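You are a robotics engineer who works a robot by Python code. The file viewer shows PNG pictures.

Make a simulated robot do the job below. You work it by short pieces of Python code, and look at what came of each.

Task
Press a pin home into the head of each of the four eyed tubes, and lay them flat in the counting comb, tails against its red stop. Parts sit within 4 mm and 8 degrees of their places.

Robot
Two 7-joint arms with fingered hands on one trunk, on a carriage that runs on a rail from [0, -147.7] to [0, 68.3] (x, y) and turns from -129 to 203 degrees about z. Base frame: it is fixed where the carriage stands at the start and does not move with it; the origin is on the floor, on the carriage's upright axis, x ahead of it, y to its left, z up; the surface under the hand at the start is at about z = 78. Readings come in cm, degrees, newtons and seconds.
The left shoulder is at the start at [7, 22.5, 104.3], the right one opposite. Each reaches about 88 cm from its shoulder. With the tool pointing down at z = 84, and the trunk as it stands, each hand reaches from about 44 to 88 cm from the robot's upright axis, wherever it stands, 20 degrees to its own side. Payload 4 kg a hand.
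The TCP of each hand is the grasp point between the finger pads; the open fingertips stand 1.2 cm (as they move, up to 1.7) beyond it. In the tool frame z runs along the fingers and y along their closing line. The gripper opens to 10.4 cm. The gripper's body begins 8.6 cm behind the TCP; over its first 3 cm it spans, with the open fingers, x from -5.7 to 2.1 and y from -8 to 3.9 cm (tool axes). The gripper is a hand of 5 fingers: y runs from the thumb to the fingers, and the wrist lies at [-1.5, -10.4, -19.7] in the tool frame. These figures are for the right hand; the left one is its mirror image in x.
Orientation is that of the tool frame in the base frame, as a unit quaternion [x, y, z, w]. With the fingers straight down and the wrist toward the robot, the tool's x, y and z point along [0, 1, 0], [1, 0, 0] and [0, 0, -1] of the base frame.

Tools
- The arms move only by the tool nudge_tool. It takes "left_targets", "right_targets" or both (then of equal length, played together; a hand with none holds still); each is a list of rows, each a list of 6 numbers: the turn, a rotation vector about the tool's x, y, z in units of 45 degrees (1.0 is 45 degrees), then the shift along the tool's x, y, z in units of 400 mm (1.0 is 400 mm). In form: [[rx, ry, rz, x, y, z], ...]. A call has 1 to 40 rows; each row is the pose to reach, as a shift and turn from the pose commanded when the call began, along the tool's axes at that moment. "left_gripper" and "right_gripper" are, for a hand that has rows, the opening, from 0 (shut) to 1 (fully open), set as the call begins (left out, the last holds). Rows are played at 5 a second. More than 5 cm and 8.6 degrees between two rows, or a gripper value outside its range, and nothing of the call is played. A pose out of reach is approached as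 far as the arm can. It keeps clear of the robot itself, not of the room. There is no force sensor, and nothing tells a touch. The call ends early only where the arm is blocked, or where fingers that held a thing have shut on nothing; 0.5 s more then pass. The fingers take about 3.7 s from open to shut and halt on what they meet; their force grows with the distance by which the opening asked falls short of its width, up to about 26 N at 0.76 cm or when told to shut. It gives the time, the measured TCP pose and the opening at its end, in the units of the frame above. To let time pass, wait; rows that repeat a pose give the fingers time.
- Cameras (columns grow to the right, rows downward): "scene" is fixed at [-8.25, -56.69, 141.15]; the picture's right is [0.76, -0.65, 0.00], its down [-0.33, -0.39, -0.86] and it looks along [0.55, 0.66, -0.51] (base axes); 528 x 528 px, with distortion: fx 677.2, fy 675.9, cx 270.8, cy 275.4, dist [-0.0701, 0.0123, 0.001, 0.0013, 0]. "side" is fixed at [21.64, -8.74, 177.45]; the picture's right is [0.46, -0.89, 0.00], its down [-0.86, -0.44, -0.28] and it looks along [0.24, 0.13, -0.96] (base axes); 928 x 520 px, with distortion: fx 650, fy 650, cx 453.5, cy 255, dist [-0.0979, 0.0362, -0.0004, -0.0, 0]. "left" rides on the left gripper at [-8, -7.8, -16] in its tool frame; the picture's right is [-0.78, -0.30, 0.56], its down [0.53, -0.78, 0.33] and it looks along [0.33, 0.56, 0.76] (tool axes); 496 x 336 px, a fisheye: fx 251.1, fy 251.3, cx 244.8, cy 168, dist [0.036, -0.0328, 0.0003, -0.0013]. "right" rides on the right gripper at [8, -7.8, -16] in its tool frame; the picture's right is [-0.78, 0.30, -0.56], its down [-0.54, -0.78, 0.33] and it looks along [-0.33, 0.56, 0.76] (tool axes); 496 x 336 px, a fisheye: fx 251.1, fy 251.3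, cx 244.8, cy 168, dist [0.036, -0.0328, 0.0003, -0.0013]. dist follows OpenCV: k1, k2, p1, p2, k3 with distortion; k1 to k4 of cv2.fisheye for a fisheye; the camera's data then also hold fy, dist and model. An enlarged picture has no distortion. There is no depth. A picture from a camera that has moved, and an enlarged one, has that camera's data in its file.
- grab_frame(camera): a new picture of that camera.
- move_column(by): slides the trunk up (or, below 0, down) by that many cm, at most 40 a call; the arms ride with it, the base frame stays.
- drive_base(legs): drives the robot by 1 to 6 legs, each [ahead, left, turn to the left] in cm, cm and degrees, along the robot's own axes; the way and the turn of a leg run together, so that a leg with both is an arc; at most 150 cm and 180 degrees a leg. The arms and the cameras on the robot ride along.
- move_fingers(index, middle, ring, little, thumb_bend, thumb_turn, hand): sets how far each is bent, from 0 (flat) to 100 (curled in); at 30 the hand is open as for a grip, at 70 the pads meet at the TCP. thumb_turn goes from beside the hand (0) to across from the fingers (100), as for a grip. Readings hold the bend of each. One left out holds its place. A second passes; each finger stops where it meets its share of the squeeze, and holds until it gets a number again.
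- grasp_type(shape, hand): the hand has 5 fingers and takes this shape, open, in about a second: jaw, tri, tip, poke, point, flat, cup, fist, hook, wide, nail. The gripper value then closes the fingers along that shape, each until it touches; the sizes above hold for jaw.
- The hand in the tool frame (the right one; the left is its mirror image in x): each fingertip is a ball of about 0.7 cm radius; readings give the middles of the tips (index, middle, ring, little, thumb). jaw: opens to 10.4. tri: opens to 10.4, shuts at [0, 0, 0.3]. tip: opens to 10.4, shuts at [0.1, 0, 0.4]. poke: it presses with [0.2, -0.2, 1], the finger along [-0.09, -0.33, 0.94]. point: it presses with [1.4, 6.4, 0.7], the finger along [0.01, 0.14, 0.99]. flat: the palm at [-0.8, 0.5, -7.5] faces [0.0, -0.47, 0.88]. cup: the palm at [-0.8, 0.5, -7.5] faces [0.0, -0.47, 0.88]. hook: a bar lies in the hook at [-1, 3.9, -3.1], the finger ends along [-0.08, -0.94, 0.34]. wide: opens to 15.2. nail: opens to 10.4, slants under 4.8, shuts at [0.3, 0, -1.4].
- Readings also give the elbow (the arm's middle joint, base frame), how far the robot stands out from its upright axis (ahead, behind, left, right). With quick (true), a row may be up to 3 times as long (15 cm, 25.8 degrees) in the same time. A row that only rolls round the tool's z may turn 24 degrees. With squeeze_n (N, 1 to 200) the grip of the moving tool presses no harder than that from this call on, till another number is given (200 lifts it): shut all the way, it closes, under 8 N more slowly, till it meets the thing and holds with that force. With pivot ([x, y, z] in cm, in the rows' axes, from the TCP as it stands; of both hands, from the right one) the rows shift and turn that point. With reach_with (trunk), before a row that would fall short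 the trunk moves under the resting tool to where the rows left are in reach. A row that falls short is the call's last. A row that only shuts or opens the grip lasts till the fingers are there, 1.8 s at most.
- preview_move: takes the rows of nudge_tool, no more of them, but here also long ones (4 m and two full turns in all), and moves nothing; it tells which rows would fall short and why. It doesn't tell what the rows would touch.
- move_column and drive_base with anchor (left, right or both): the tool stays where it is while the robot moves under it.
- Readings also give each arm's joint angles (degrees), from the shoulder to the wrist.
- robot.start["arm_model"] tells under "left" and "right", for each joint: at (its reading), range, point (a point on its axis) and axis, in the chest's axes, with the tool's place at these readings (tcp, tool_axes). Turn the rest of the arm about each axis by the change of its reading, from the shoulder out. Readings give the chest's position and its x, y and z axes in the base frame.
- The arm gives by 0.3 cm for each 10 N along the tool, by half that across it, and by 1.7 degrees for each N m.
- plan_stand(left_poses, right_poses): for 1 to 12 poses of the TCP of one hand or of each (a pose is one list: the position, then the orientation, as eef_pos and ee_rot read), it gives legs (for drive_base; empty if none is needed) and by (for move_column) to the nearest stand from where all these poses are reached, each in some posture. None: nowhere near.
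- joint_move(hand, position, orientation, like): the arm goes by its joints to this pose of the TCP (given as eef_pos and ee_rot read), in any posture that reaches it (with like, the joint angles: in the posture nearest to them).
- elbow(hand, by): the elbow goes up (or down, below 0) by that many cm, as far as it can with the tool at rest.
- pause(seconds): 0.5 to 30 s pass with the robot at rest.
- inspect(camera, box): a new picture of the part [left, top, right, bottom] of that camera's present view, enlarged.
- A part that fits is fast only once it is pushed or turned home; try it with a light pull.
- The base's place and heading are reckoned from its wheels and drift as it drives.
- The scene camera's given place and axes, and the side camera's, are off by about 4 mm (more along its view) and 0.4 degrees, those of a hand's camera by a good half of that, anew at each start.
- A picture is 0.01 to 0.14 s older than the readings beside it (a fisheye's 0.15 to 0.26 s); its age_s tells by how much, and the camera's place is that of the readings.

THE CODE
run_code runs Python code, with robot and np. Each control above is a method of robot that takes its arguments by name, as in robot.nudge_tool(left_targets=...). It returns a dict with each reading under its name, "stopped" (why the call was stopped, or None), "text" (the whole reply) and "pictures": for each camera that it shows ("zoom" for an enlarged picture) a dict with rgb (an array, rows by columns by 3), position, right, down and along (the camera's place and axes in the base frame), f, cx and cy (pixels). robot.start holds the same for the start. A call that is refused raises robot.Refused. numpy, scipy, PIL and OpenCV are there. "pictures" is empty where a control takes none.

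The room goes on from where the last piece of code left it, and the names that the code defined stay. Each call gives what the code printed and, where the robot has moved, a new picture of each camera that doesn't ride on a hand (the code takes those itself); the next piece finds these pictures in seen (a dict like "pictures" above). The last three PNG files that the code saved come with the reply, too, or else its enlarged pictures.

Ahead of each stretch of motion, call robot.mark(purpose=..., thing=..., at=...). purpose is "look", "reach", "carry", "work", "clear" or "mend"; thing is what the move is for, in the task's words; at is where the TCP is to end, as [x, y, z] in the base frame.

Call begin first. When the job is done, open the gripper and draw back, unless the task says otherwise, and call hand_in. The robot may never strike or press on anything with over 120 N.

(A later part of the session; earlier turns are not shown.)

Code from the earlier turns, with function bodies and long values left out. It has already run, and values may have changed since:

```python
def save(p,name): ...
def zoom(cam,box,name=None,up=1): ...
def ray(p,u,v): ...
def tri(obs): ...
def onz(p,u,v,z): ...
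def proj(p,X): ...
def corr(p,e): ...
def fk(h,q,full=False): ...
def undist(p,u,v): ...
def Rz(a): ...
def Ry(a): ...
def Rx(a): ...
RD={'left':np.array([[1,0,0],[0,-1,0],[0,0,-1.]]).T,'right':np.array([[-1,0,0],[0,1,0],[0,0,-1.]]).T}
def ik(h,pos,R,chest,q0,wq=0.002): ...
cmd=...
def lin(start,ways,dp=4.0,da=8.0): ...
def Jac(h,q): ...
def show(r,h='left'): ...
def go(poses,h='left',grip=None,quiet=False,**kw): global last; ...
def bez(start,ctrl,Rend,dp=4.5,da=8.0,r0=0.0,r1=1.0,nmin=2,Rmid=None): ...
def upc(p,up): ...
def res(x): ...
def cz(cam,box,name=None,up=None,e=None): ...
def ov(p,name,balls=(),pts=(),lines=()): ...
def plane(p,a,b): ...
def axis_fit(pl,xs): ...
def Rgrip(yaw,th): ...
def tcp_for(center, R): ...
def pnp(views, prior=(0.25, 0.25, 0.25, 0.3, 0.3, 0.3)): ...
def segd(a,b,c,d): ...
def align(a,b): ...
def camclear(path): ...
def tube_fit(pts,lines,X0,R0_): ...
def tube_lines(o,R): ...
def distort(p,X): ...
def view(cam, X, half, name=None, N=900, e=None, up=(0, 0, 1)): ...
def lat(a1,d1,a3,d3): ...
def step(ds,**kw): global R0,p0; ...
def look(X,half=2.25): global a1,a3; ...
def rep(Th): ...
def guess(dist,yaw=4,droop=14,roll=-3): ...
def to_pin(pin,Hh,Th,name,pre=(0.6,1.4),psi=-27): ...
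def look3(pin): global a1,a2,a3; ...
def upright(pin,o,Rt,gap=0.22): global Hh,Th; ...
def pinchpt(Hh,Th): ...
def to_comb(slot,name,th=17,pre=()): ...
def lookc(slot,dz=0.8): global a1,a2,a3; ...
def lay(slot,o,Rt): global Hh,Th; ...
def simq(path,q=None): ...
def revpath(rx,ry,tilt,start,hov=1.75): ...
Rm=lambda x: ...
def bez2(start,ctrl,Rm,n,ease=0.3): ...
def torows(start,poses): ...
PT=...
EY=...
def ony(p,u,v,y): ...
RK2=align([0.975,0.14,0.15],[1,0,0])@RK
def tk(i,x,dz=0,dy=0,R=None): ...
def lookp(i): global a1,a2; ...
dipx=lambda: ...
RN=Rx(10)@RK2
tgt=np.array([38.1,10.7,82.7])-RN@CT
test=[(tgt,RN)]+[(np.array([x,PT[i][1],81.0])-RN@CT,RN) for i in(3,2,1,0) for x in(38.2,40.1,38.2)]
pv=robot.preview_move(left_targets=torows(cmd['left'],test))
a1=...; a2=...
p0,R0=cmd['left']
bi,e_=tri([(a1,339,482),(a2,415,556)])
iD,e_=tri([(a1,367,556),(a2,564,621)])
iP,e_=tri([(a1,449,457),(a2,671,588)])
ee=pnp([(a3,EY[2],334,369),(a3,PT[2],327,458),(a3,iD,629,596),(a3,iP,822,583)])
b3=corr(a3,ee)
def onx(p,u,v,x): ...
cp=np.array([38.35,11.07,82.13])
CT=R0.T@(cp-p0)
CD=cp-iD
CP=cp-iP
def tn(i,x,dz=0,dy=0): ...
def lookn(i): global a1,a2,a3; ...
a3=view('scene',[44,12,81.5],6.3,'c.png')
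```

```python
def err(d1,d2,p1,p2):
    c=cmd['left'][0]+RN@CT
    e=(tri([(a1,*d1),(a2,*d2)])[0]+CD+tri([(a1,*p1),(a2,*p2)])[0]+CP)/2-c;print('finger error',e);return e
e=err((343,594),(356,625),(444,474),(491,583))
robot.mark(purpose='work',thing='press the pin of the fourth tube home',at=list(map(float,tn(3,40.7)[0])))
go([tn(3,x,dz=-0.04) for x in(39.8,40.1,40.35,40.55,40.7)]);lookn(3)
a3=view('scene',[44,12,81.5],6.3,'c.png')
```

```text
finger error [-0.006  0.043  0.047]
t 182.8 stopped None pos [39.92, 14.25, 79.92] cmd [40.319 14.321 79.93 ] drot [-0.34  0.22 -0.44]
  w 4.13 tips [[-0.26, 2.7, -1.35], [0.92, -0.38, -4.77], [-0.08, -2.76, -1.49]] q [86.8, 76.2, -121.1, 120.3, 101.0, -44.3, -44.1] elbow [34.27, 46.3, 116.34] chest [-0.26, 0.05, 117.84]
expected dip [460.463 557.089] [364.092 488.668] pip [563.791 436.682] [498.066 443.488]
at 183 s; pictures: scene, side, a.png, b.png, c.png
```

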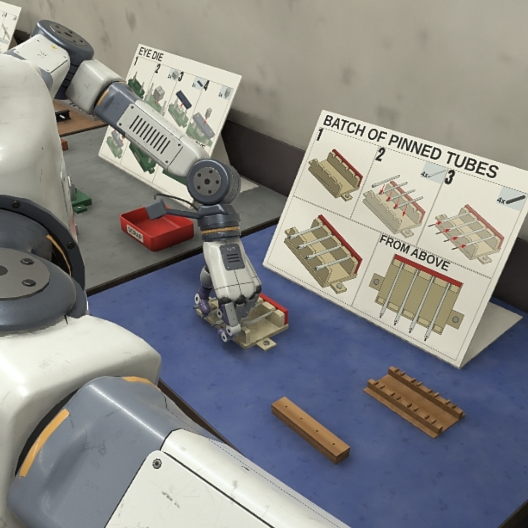

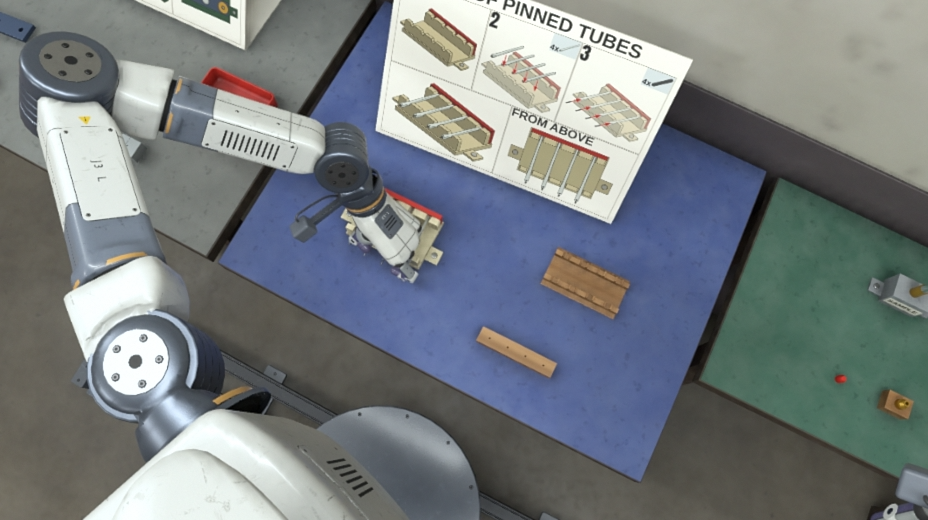

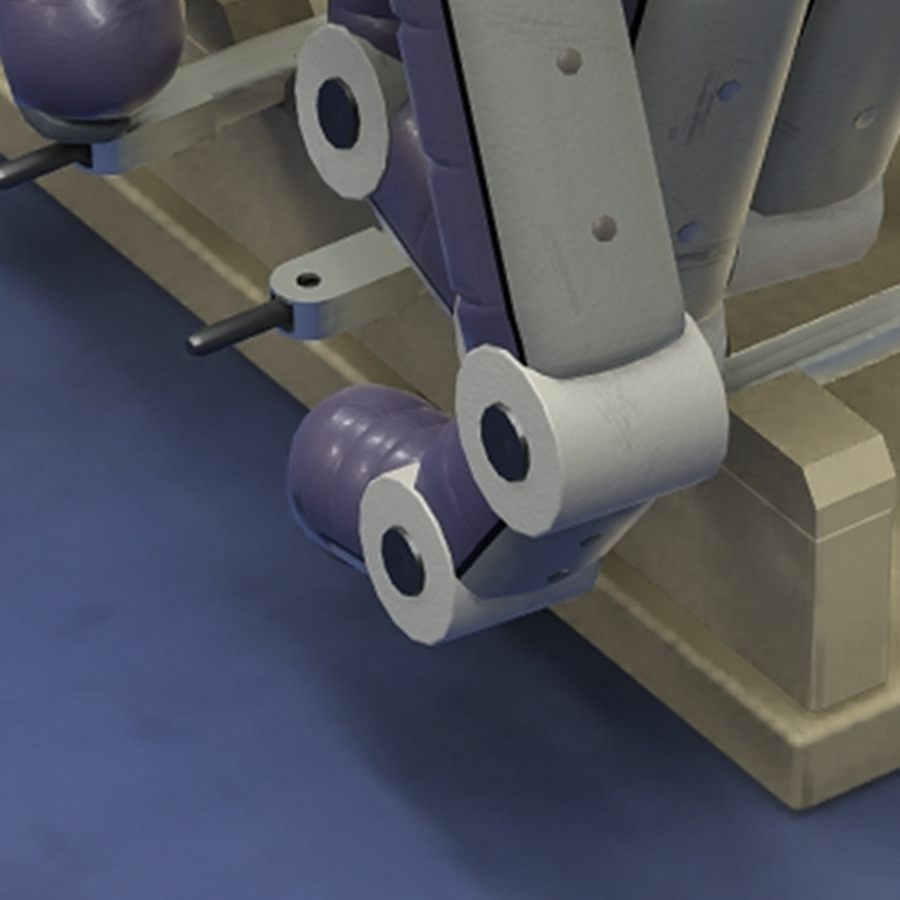

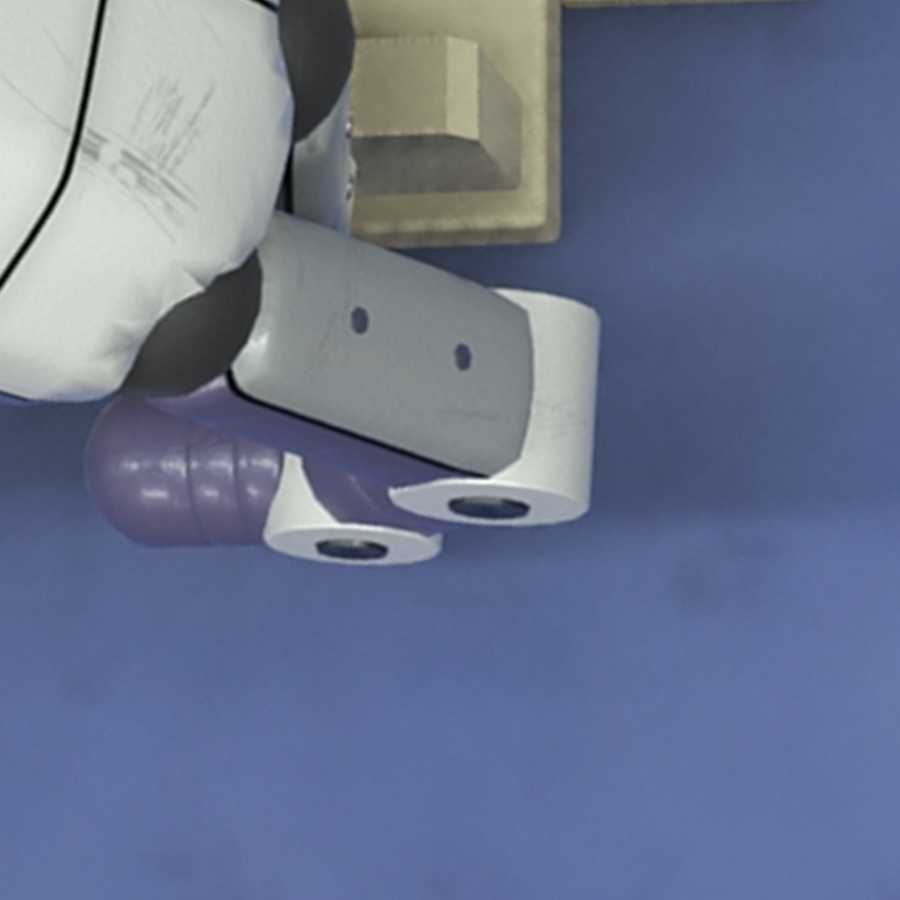

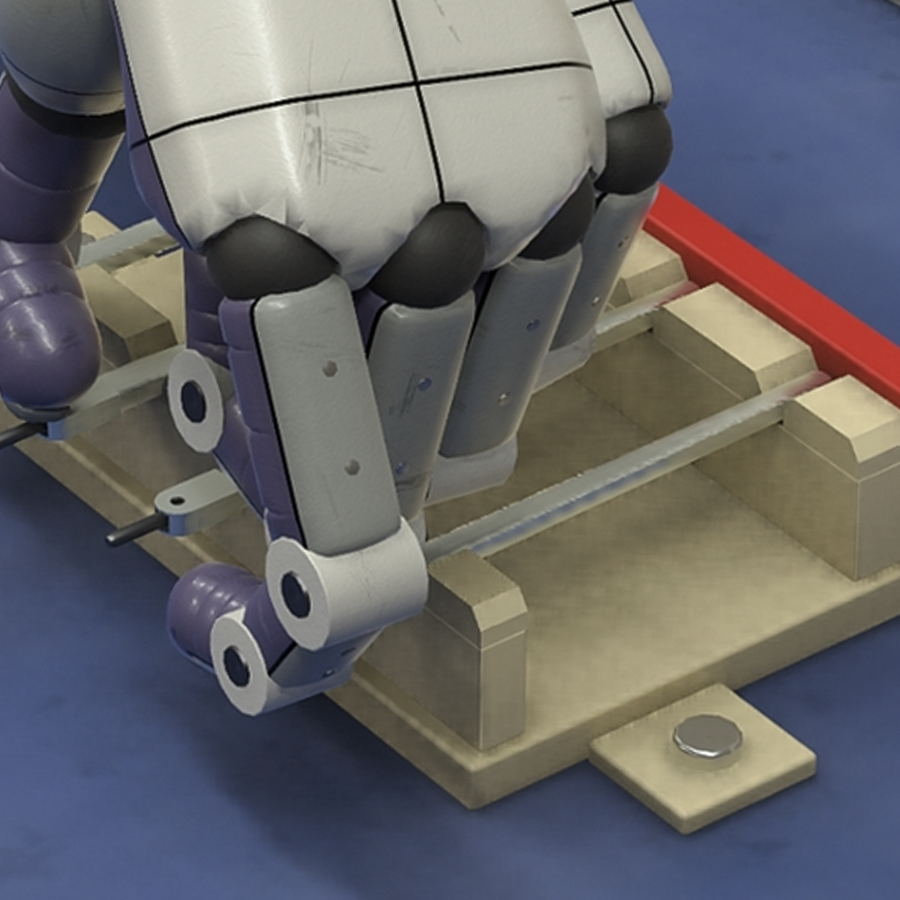

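```python
e=err((403,561),(352,549),(505,442),(488,508))
def hop(i,j):
    xa=PT[j][0]-0.5;a=tn(i,40.7)[0];dy=PT[j][1]-PT[i][1]
    return [tn(i,40.0),tn(i,39.35,dy=0.15),tn(i,xa-0.1,dy=dy*0.35),tn(j,xa-0.2,dy=-dy*0.25),tn(j,xa,dy=-0.08),tn(j,xa+0.18),tn(j,xa+0.33)]
robot.mark(purpose='reach',thing='pin of the third tube',at=list(map(float,hop(3,2)[-1][0])))
go(hop(3,2));lookn(2)
a3=view('side',[40.2,10.7,80.9],1.5);ov(a3,'c.png',pts=[EY[3],[39.94,10.7,80.886]])
```

```text
finger error [-0.525  0.062  0.139]
t 184.6 stopped None pos [38.93, 17.46, 79.86] cmd [38.846 17.408 79.973] drot [-0.28  0.17  0.24]
  w 4.12 tips [[-0.06, 2.81, -1.38], [0.92, -0.38, -4.77], [-0.08, -2.76, -1.49]] q [85.9, 82.6, -120.9, 121.9, 100.8, -45.9, -48.4] elbow [31.19, 48.03, 116.46] chest [-0.08, -0.16, 118.0]
expected dip [306.472 613.478] [366.362 668.231] pip [403.763 490.64 ] [491.641 626.735]
at 185 s; pictures: scene, side, a.png, b.png, c.png
```

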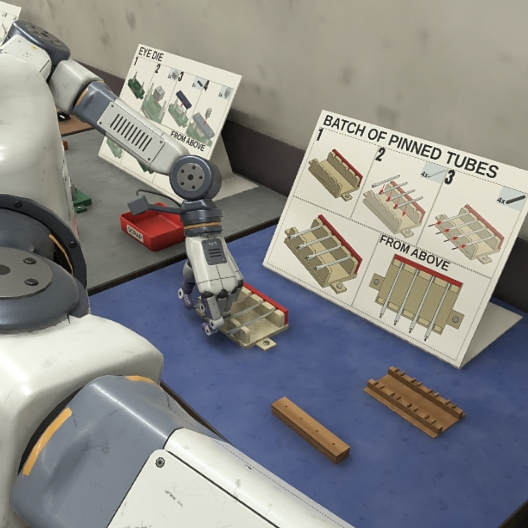

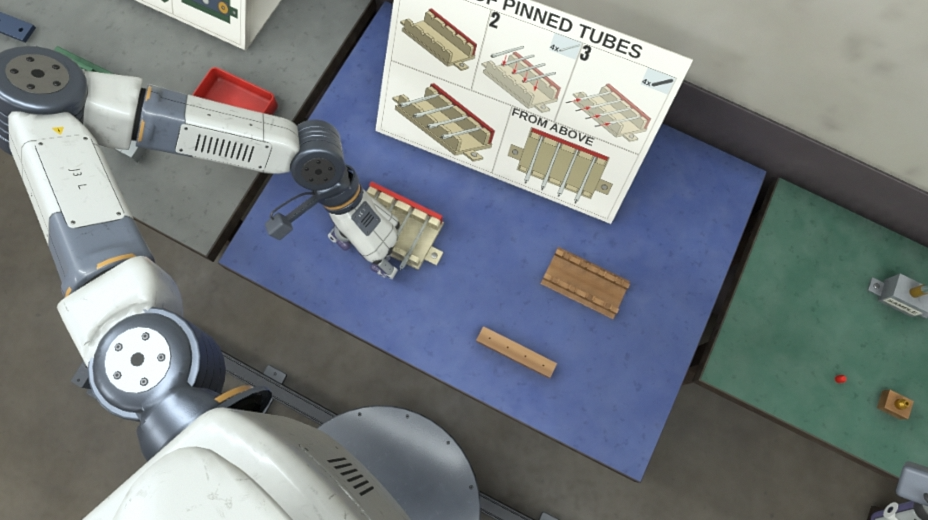

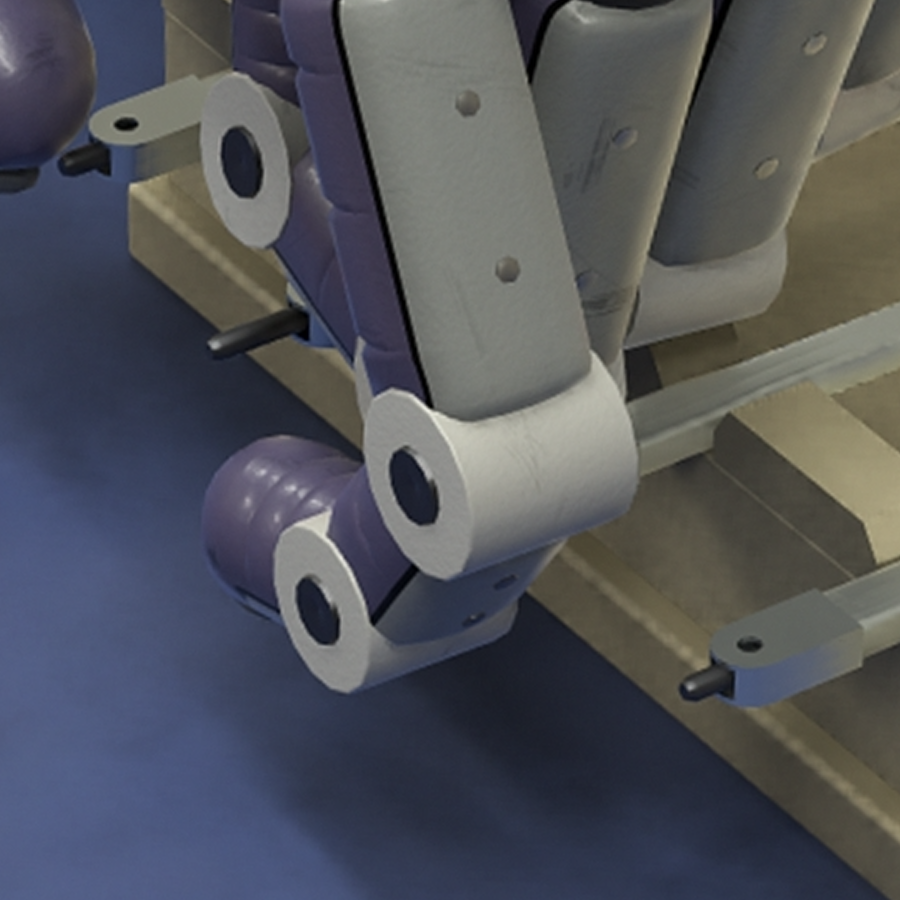

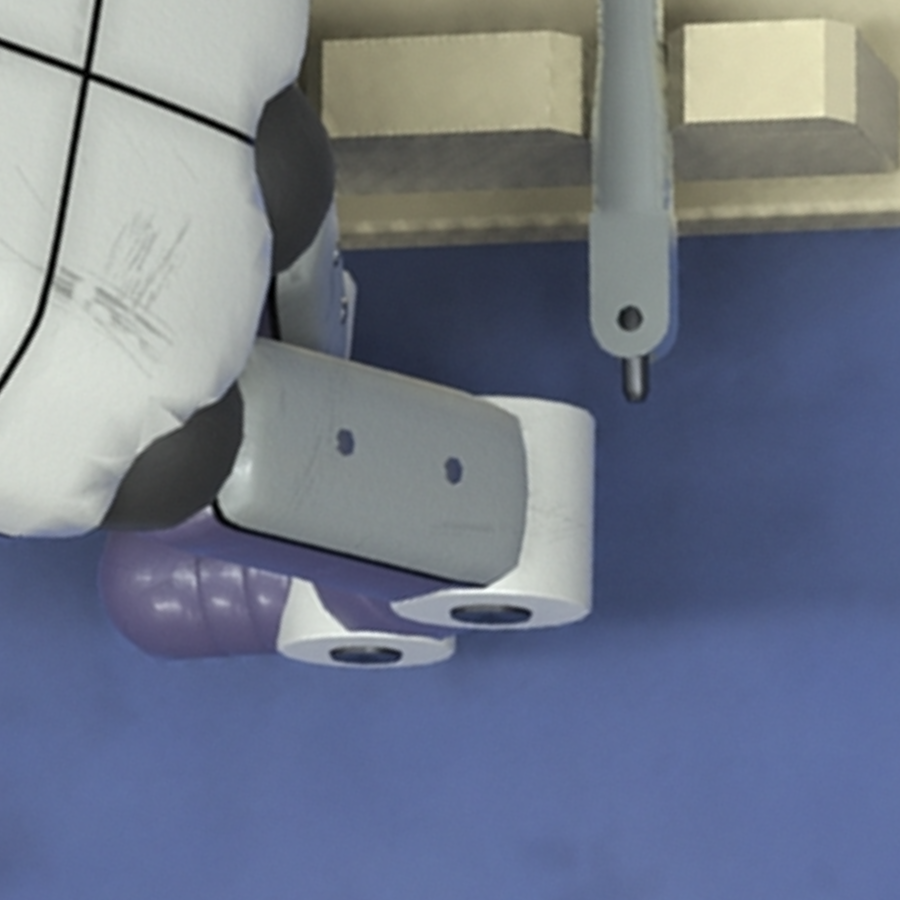

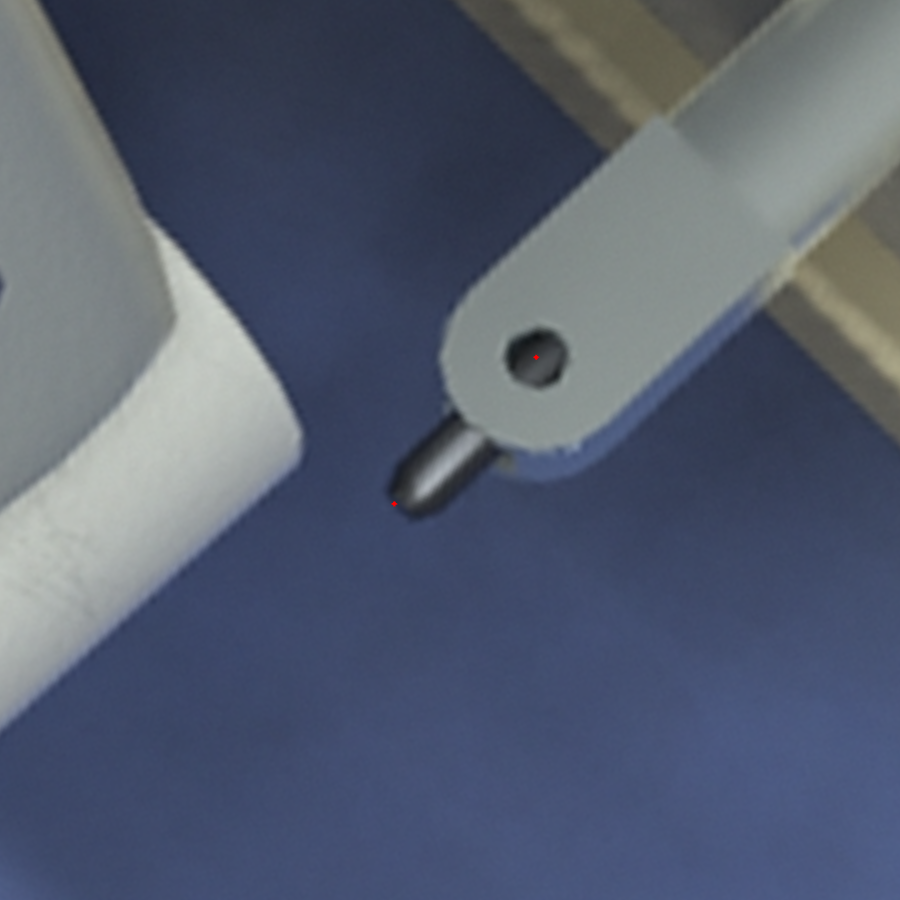

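```python
print(tri([(a1,683,690),(a2,636,402)]),tri([(a1,749,644),(a2,630,319)]))
e=err((318,611),(366,655),(414,486),(491,614))
def press(i,e,name,xs=(39.5,39.8,40.1,40.35,40.55,40.72)):
    robot.mark(purpose='work',thing='press the pin of the %s tube home'%name,at=list(map(float,tn(i,40.7)[0])))
    return go([tn(i,x-0.5*e[0],dz=-0.02-e[2]) for x in xs])
press(2,e,'third')
w1=view('scene',[44,14,81.5],6.3,'c.png')
robot.mark(purpose='reach',thing='pin of the second tube',at=list(map(float,hop(2,1)[-1][0])))
go(hop(2,1));lookn(1)
```

```text
(array([39.938, 10.687, 80.91 ]), [0.001, 0.001]) (array([40.586, 10.699, 81.09 ]), [0.002, 0.002])
finger error [ 0.107  0.007 -0.013]
t 186.3 stopped None pos [40.14, 17.5, 80.08] cmd [40.286 17.408 79.966] drot [-0.2   0.2  -0.22]
  w 4.19 tips [[-0.13, 2.66, -1.56], [0.92, -0.38, -4.77], [-0.08, -2.76, -1.49]] q [86.1, 81.6, -119.9, 119.8, 103.2, -47.1, -50.4] elbow [31.58, 48.38, 116.53] chest [-0.07, -0.05, 117.91]
t 188.2 stopped None pos [38.94, 20.35, 79.86] cmd [38.908 20.419 79.982] drot [-0.18  0.05  0.11]
  w 4.15 tips [[-0.12, 2.78, -1.38], [0.92, -0.38, -4.77], [-0.08, -2.76, -1.49]] q [84.9, 87.4, -119.5, 120.9, 103.2, -48.6, -54.7] elbow [28.85, 49.58, 116.5] chest [-0.04, -0.01, 117.84]
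expected dip [310.181 607.594] [369.543 660.734] pip [404.422 481.888] [485.946 618.795]
at 188 s; pictures: scene, side, c.png, a.png, b.png
```

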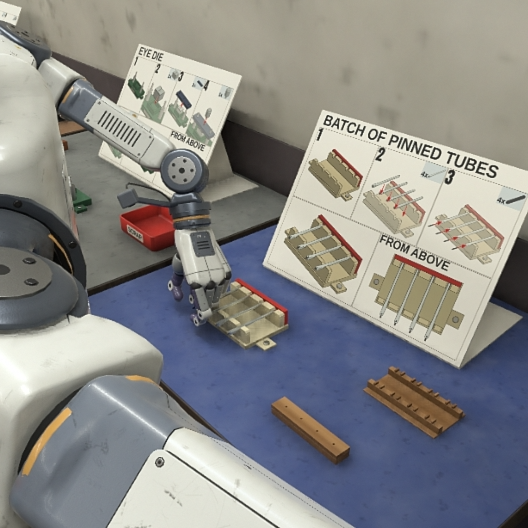

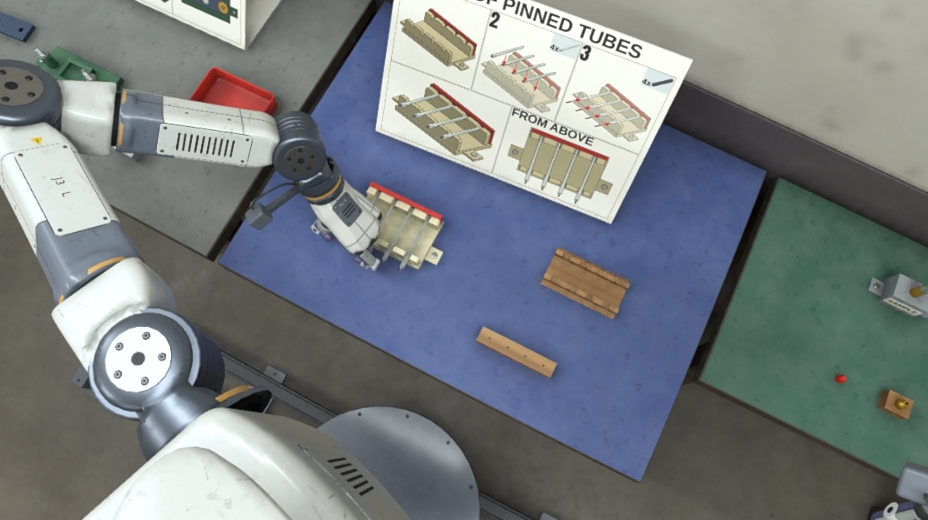

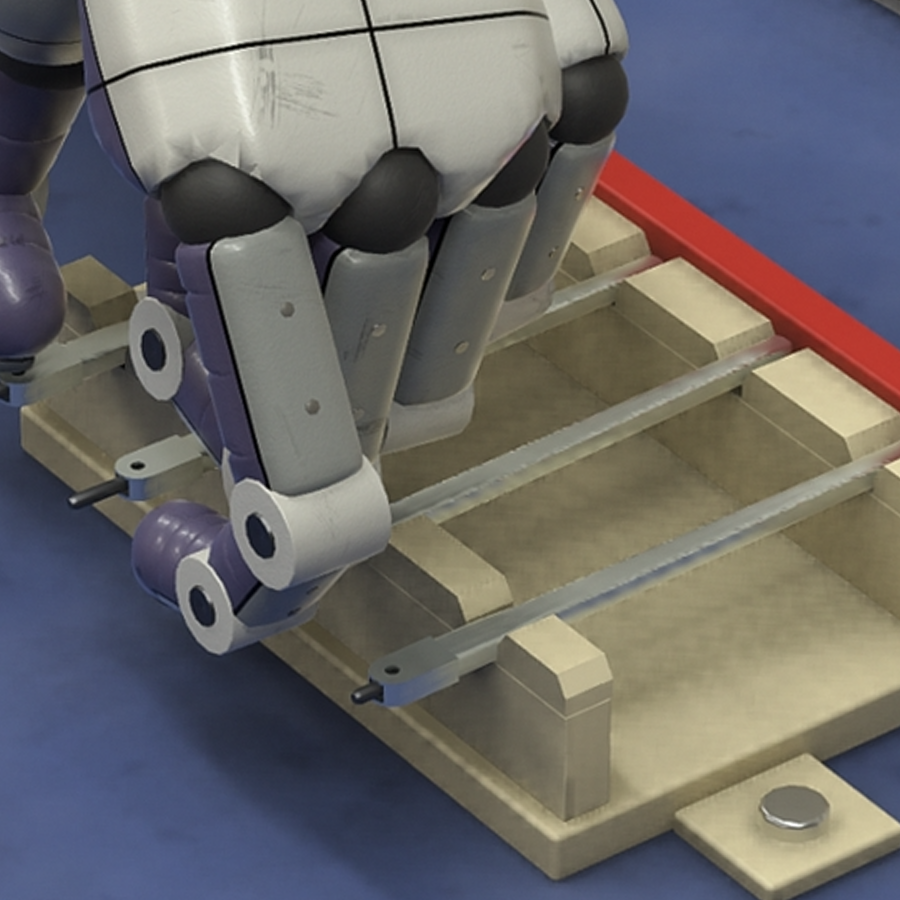

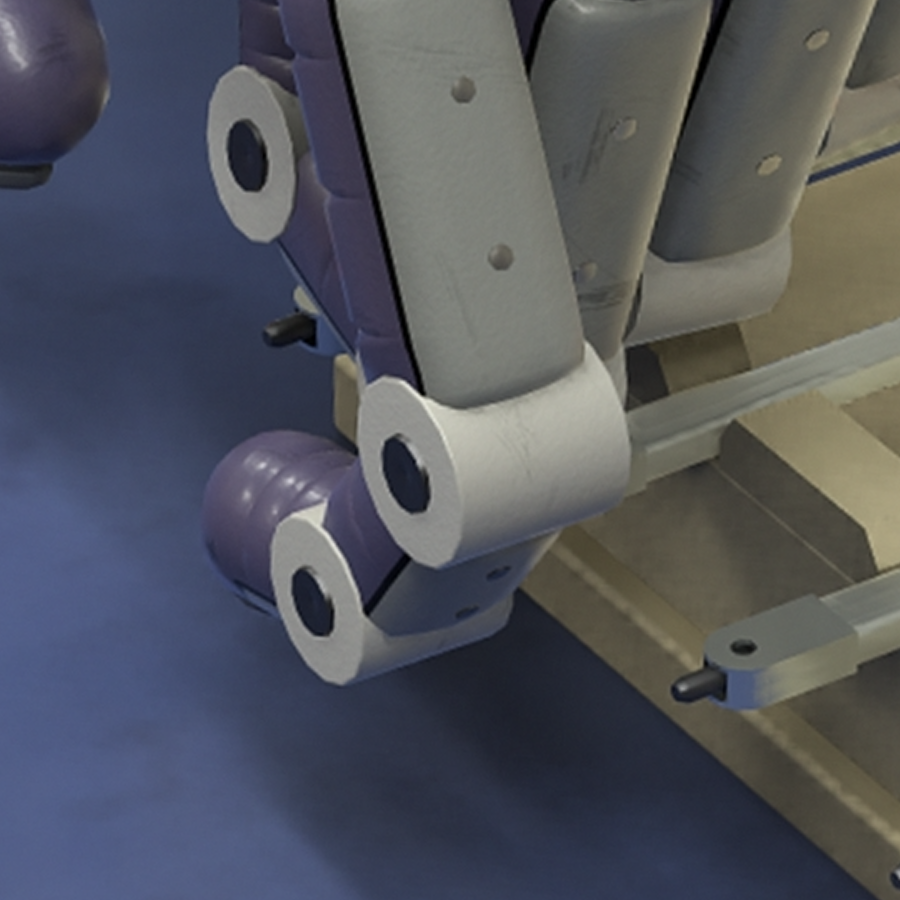

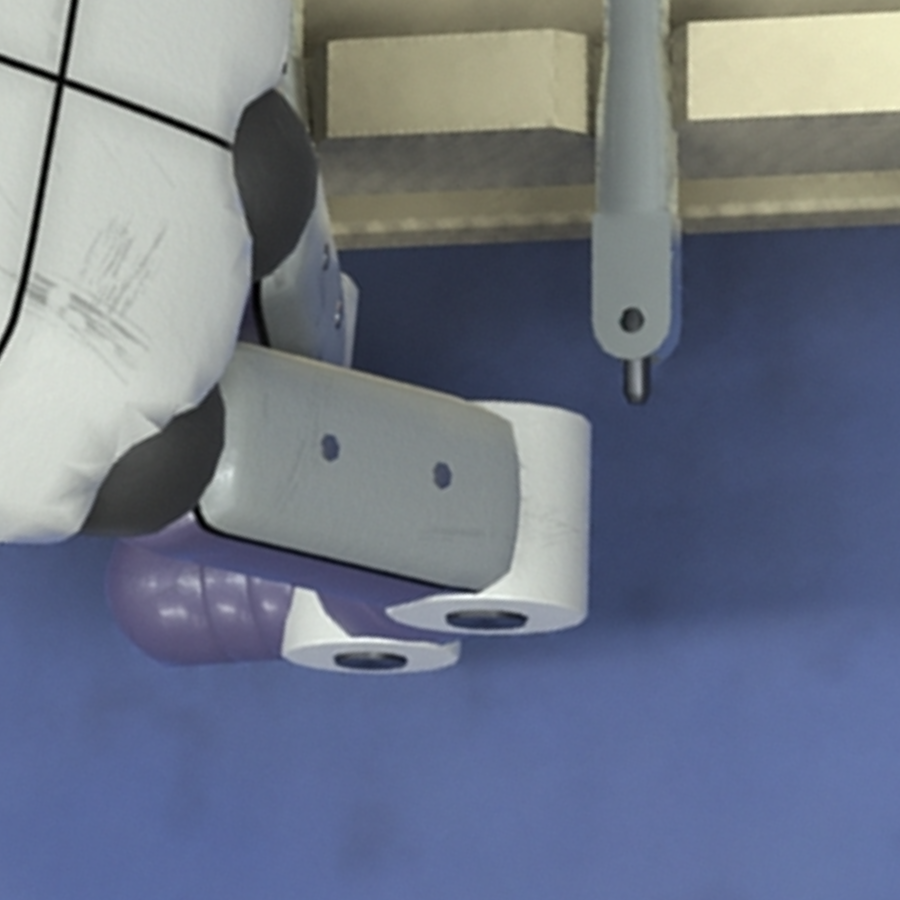

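```python
print(tri([(a1,675,692),(a2,638,404)]),tri([(a1,743,647),(a2,632,320)]))
e=err((312,601),(371,660),(406,474),(487,619))
press(1,e,'second',xs=(39.55,39.85,40.12,40.37,40.57,40.72));lookn(1)
a3=view('scene',[44,16,81.5],6.3,'c.png')
```

```text
(array([39.911, 13.708, 80.906]), [0.003, 0.003]) (array([40.566, 13.715, 81.088]), [0.004, 0.004])
finger error [-0.011 -0.036  0.094]
t 189.8 stopped None pos [40.03, 20.44, 80.07] cmd [40.345 20.419 79.868] drot [-0.35  0.12 -0.56]
  w 4.16 tips [[-0.23, 2.71, -1.48], [0.92, -0.38, -4.77], [-0.08, -2.76, -1.49]] q [84.9, 85.8, -118.6, 118.6, 105.4, -49.4, -56.6] elbow [29.63, 49.06, 116.29] chest [-0.23, 0.09, 117.99]
expected dip [461.255 563.305] [373.21  487.507] pip [558.065 437.521] [489.269 441.627]
at 190 s; pictures: scene, side, a.png, b.png, c.png
```

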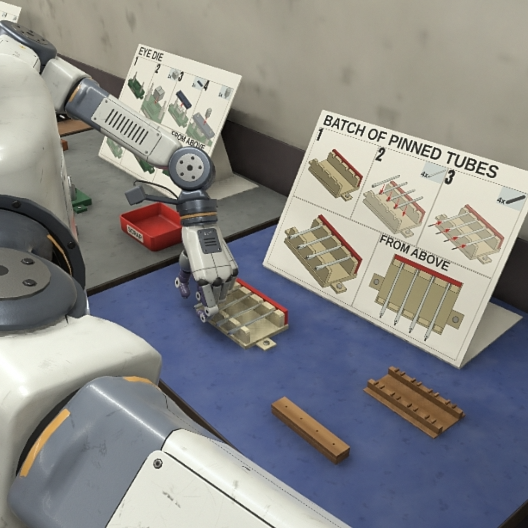

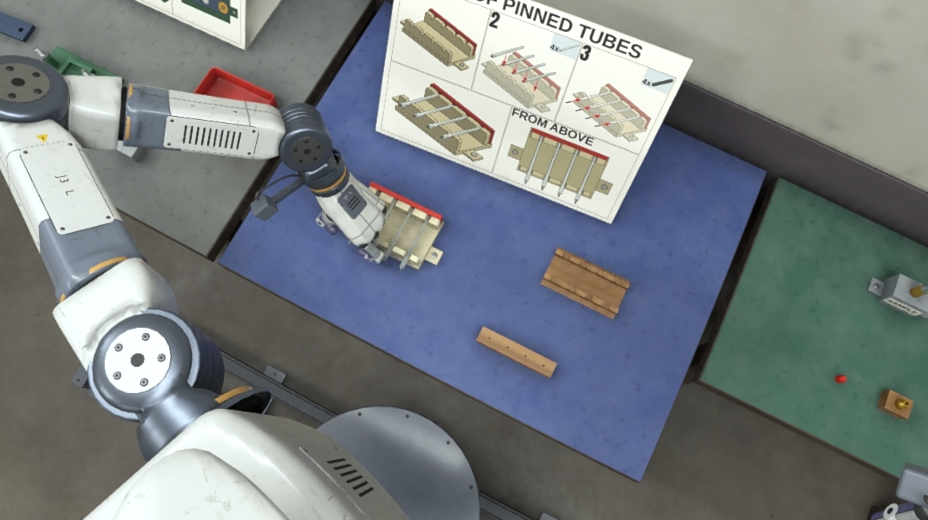

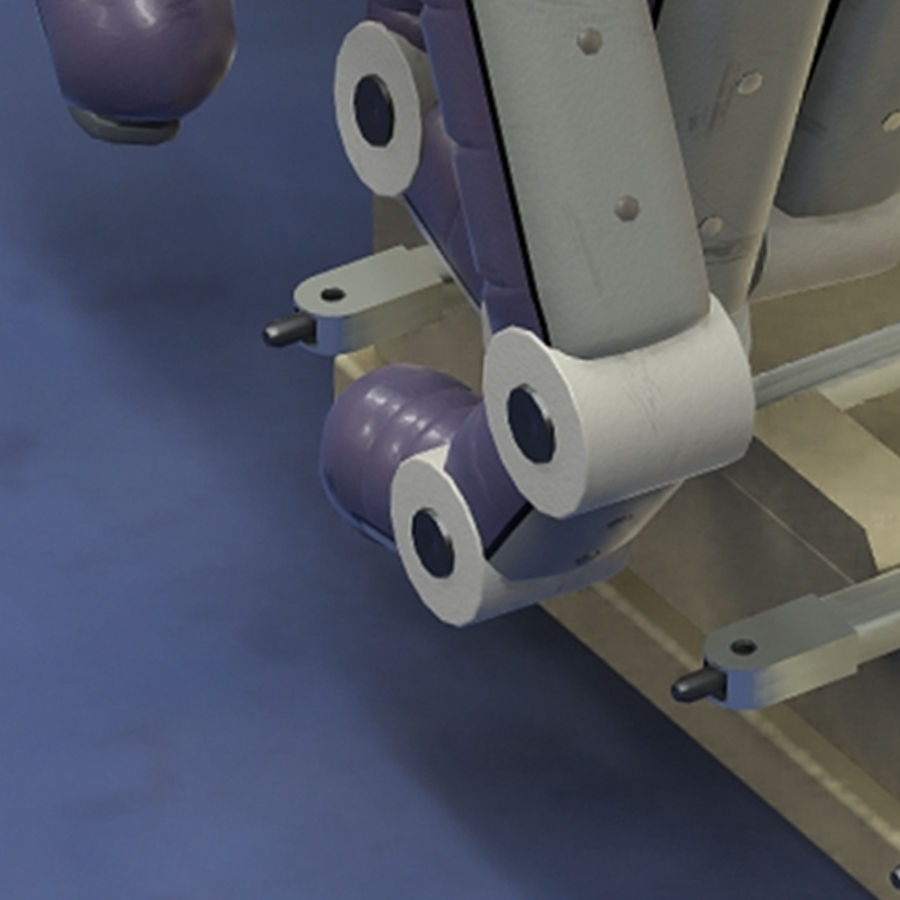

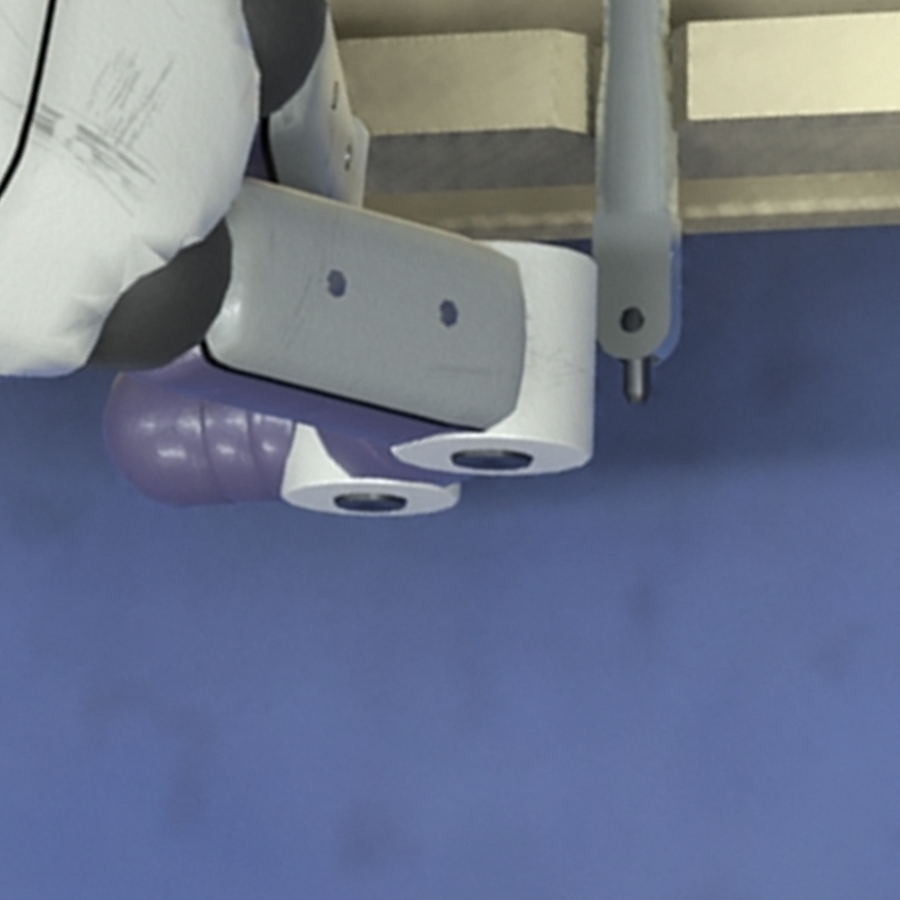

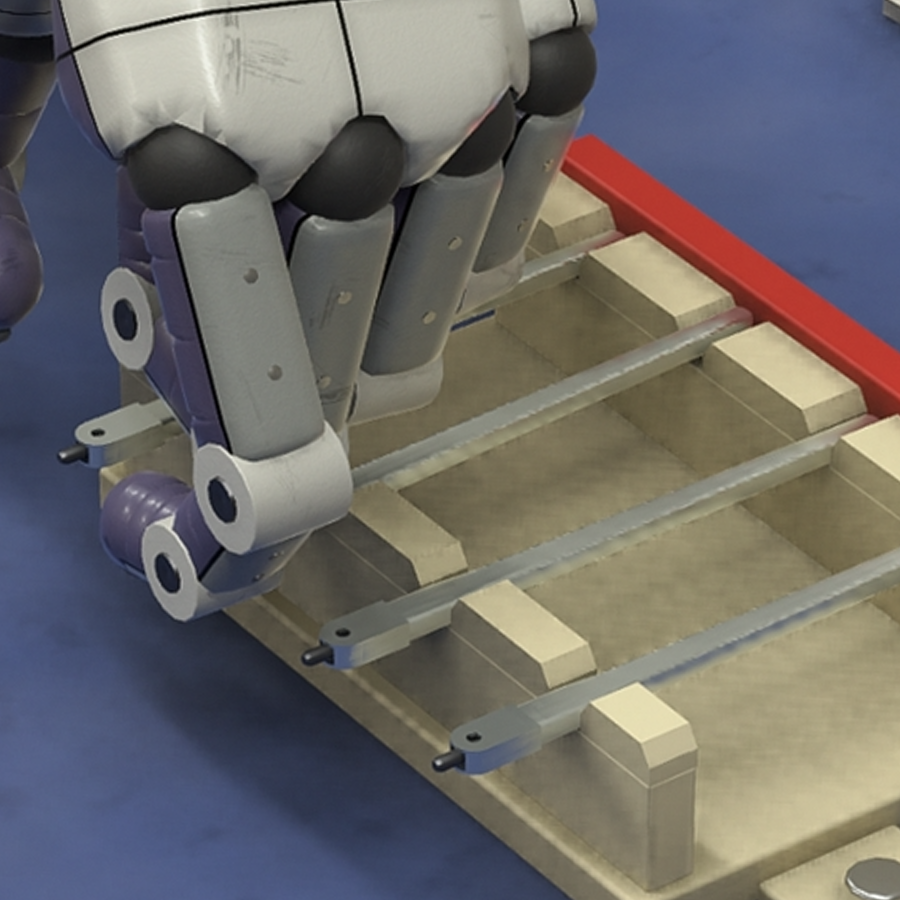

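```python
e=err((433,543),(370,502),(531,424),(492,459))
p0,R0=cmd['left'];tgt=p0+[-2.2,2.6,2.6]
robot.mark(purpose='clear',thing='pinned tubes in the counting comb',at=list(map(float,tgt)))
step([[-0.45,0,0.3],[-1.0,0.15,0.8],[-1.6,0.9,1.6],[-2.0,1.9,2.3],[-2.2,2.6,2.6]])
X=np.array([45,15.2,81])
a1=view('scene',X,7.5,'a.png');a2=view('side',X,6.8,'b.png',up=(1,0,0));a3=view('scene',[40.3,16.7,81],2.25,'c.png')
```

```text
finger error [-0.223 -0.037  0.269]
t 191.3 stopped None pos [38.11, 23.02, 82.61] cmd [38.145 23.019 82.468] drot [-0.18  0.05  0.11]
  w 4.18 tips [[-0.08, 2.86, -1.35], [0.92, -0.38, -4.77], [-0.08, -2.76, -1.49]] q [86.1, 94.6, -115.9, 123.1, 104.9, -55.1, -58.2] elbow [25.05, 50.96, 117.03] chest [0.03, 0.06, 118.02]
at 191 s; pictures: scene, side, a.png, b.png, c.png
```

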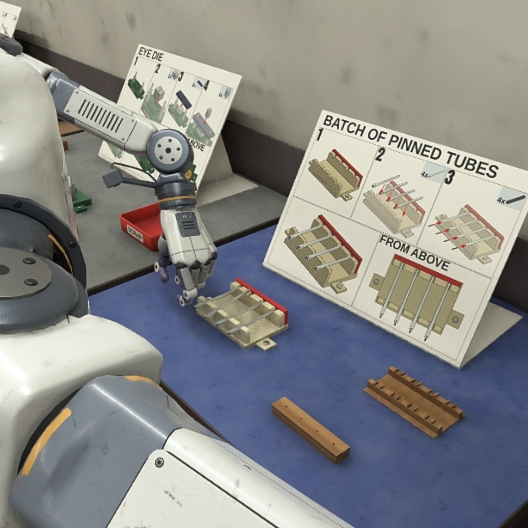

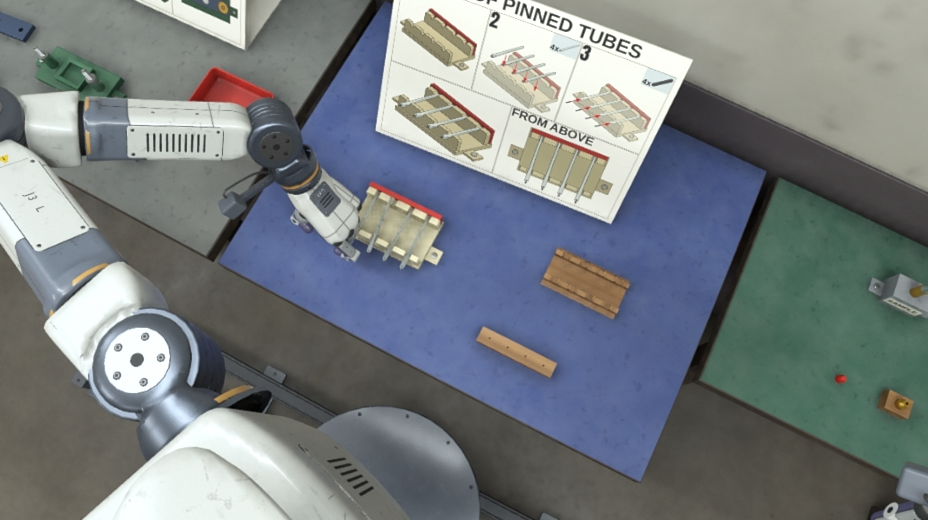

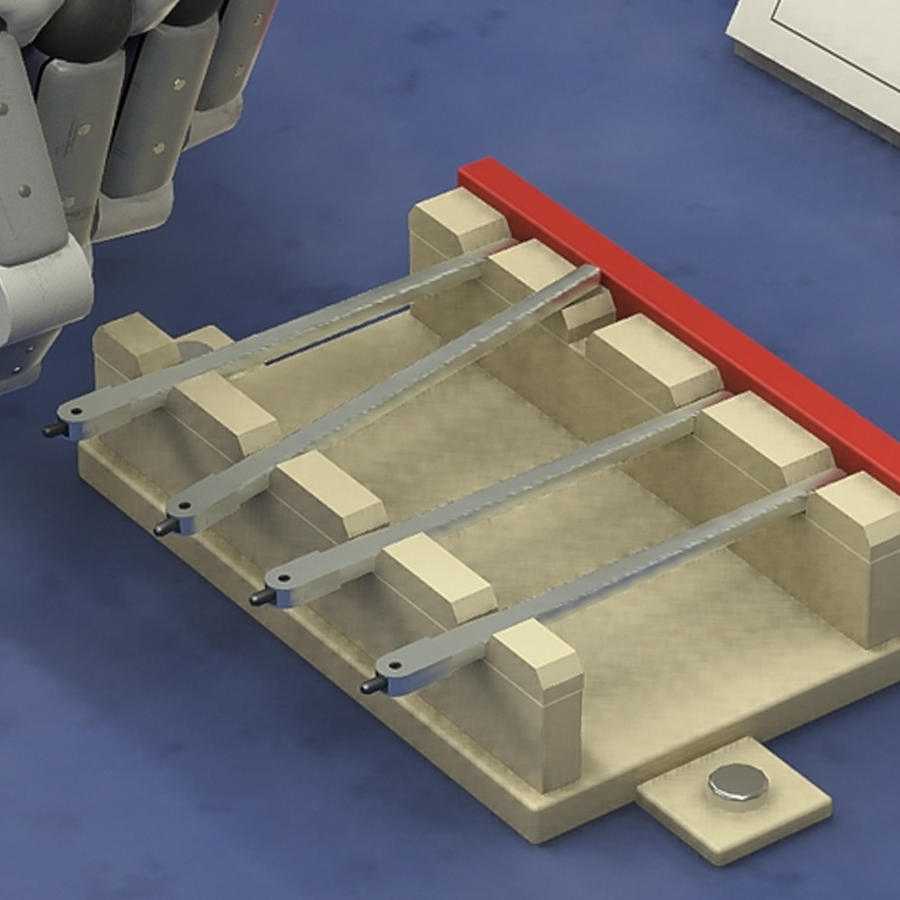

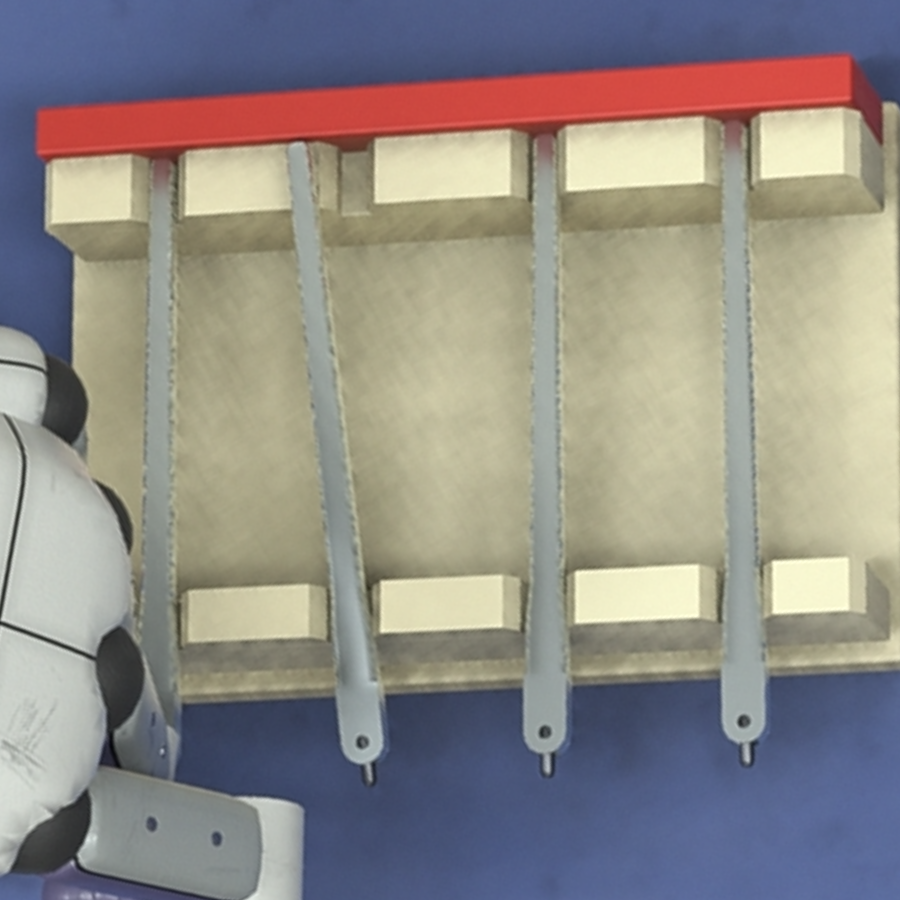

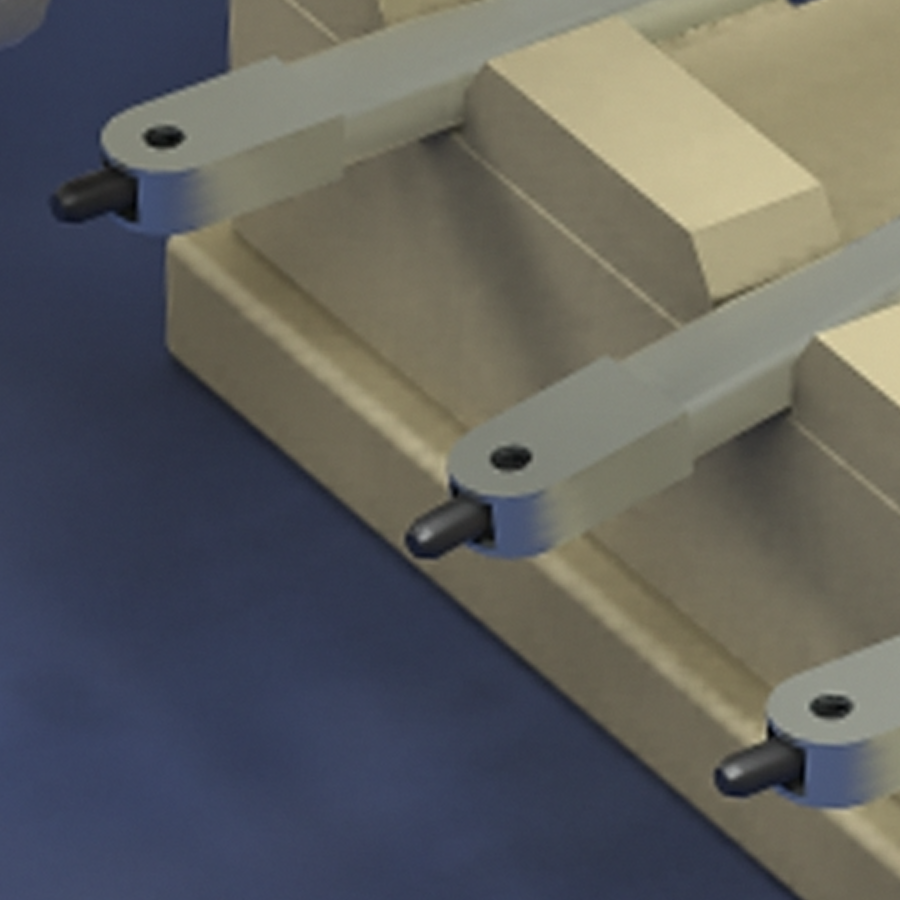

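```python
tB,e_=tri([(a1,594,268),(a2,297,143)]);eB,e2_=tri([(a1,184,505),(a2,362,742)]);print(tB,e_,eB,e2_,tri([(a1,157,531),(a2,369,785)]))
for ob in([(513,241),(162,160)],[(728,392),(544,137)],[(838,471),(733,123)]): print(tri([(a1,*ob[0]),(a2,*ob[1])]))
hB=eB-[0,0,.185];tB_=tB-[0,0,.14];cB=hB+(tB_-hB)*(47.4-hB[0])/(tB_[0]-hB[0]);print(cB)
RM=Ry(5)@RD['left'];TB=np.array([-0.3,-1.35,-1.5])
tgt=np.array([47.4,cB[1]+1.2,81.85+0.9])-RM@TB
p0,R0=cmd['left'];path=bez(cmd['left'],[p0+[3,0,1.2],tgt+[-1.5,0.5,1.8],tgt],RM,dp=2.5,da=5)
print(np.round([p+R@[-0.2,2.5,-0.6] for p,R in path],1).tolist())
robot.mark(purpose='mend',thing='second tube, tail back into its notch',at=list(map(float,tgt+[0,-0.75,-0.9])))
go(path,grip=0.10)
X=np.array([47.2,16.8,82]);a1=view('scene',X,4.5,'a.png');a2=view('side',X,4.5,'b.png',up=(1,0,0))
```

```text
[49.773 17.456 81.65 ] [0.022, 0.022] [40.583 16.584 80.924] [0.008, 0.008] (array([39.981, 16.529, 80.679]), [0.007, 0.007])
(array([49.821, 19.8  , 81.001]), [0.042, 0.042])
(array([49.769, 13.722, 81.077]), [0.025, 0.025])
(array([49.788, 10.801, 81.051]), [0.035, 0.035])
[47.4   17.231 81.311]
[[38.4, 20.4, 82.9], [39.6, 20.0, 83.2], [41.3, 19.0, 83.4], [43.1, 17.7, 83.4], [44.8, 16.3, 83.1], [46.2, 15.3, 82.7], [47.0, 14.8, 82.2], [47.4, 14.6, 81.8]]
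t 193.2 stopped None pos [47.58, 17.03, 81.25] cmd [47.568 17.081 81.23 ] drot [-0.    0.27 -0.11]
  w 0.96 tips [[-0.29, 1.18, -1.42], [0.9, -0.33, -4.66], [-0.3, -1.33, -1.49]] q [87.6, 81.4, -119.0, 109.5, 119.7, -40.8, -64.5] elbow [31.92, 47.74, 116.77] chest [-0.03, 0.12, 117.93]
at 193 s; pictures: scene, side, a.png, b.png
```

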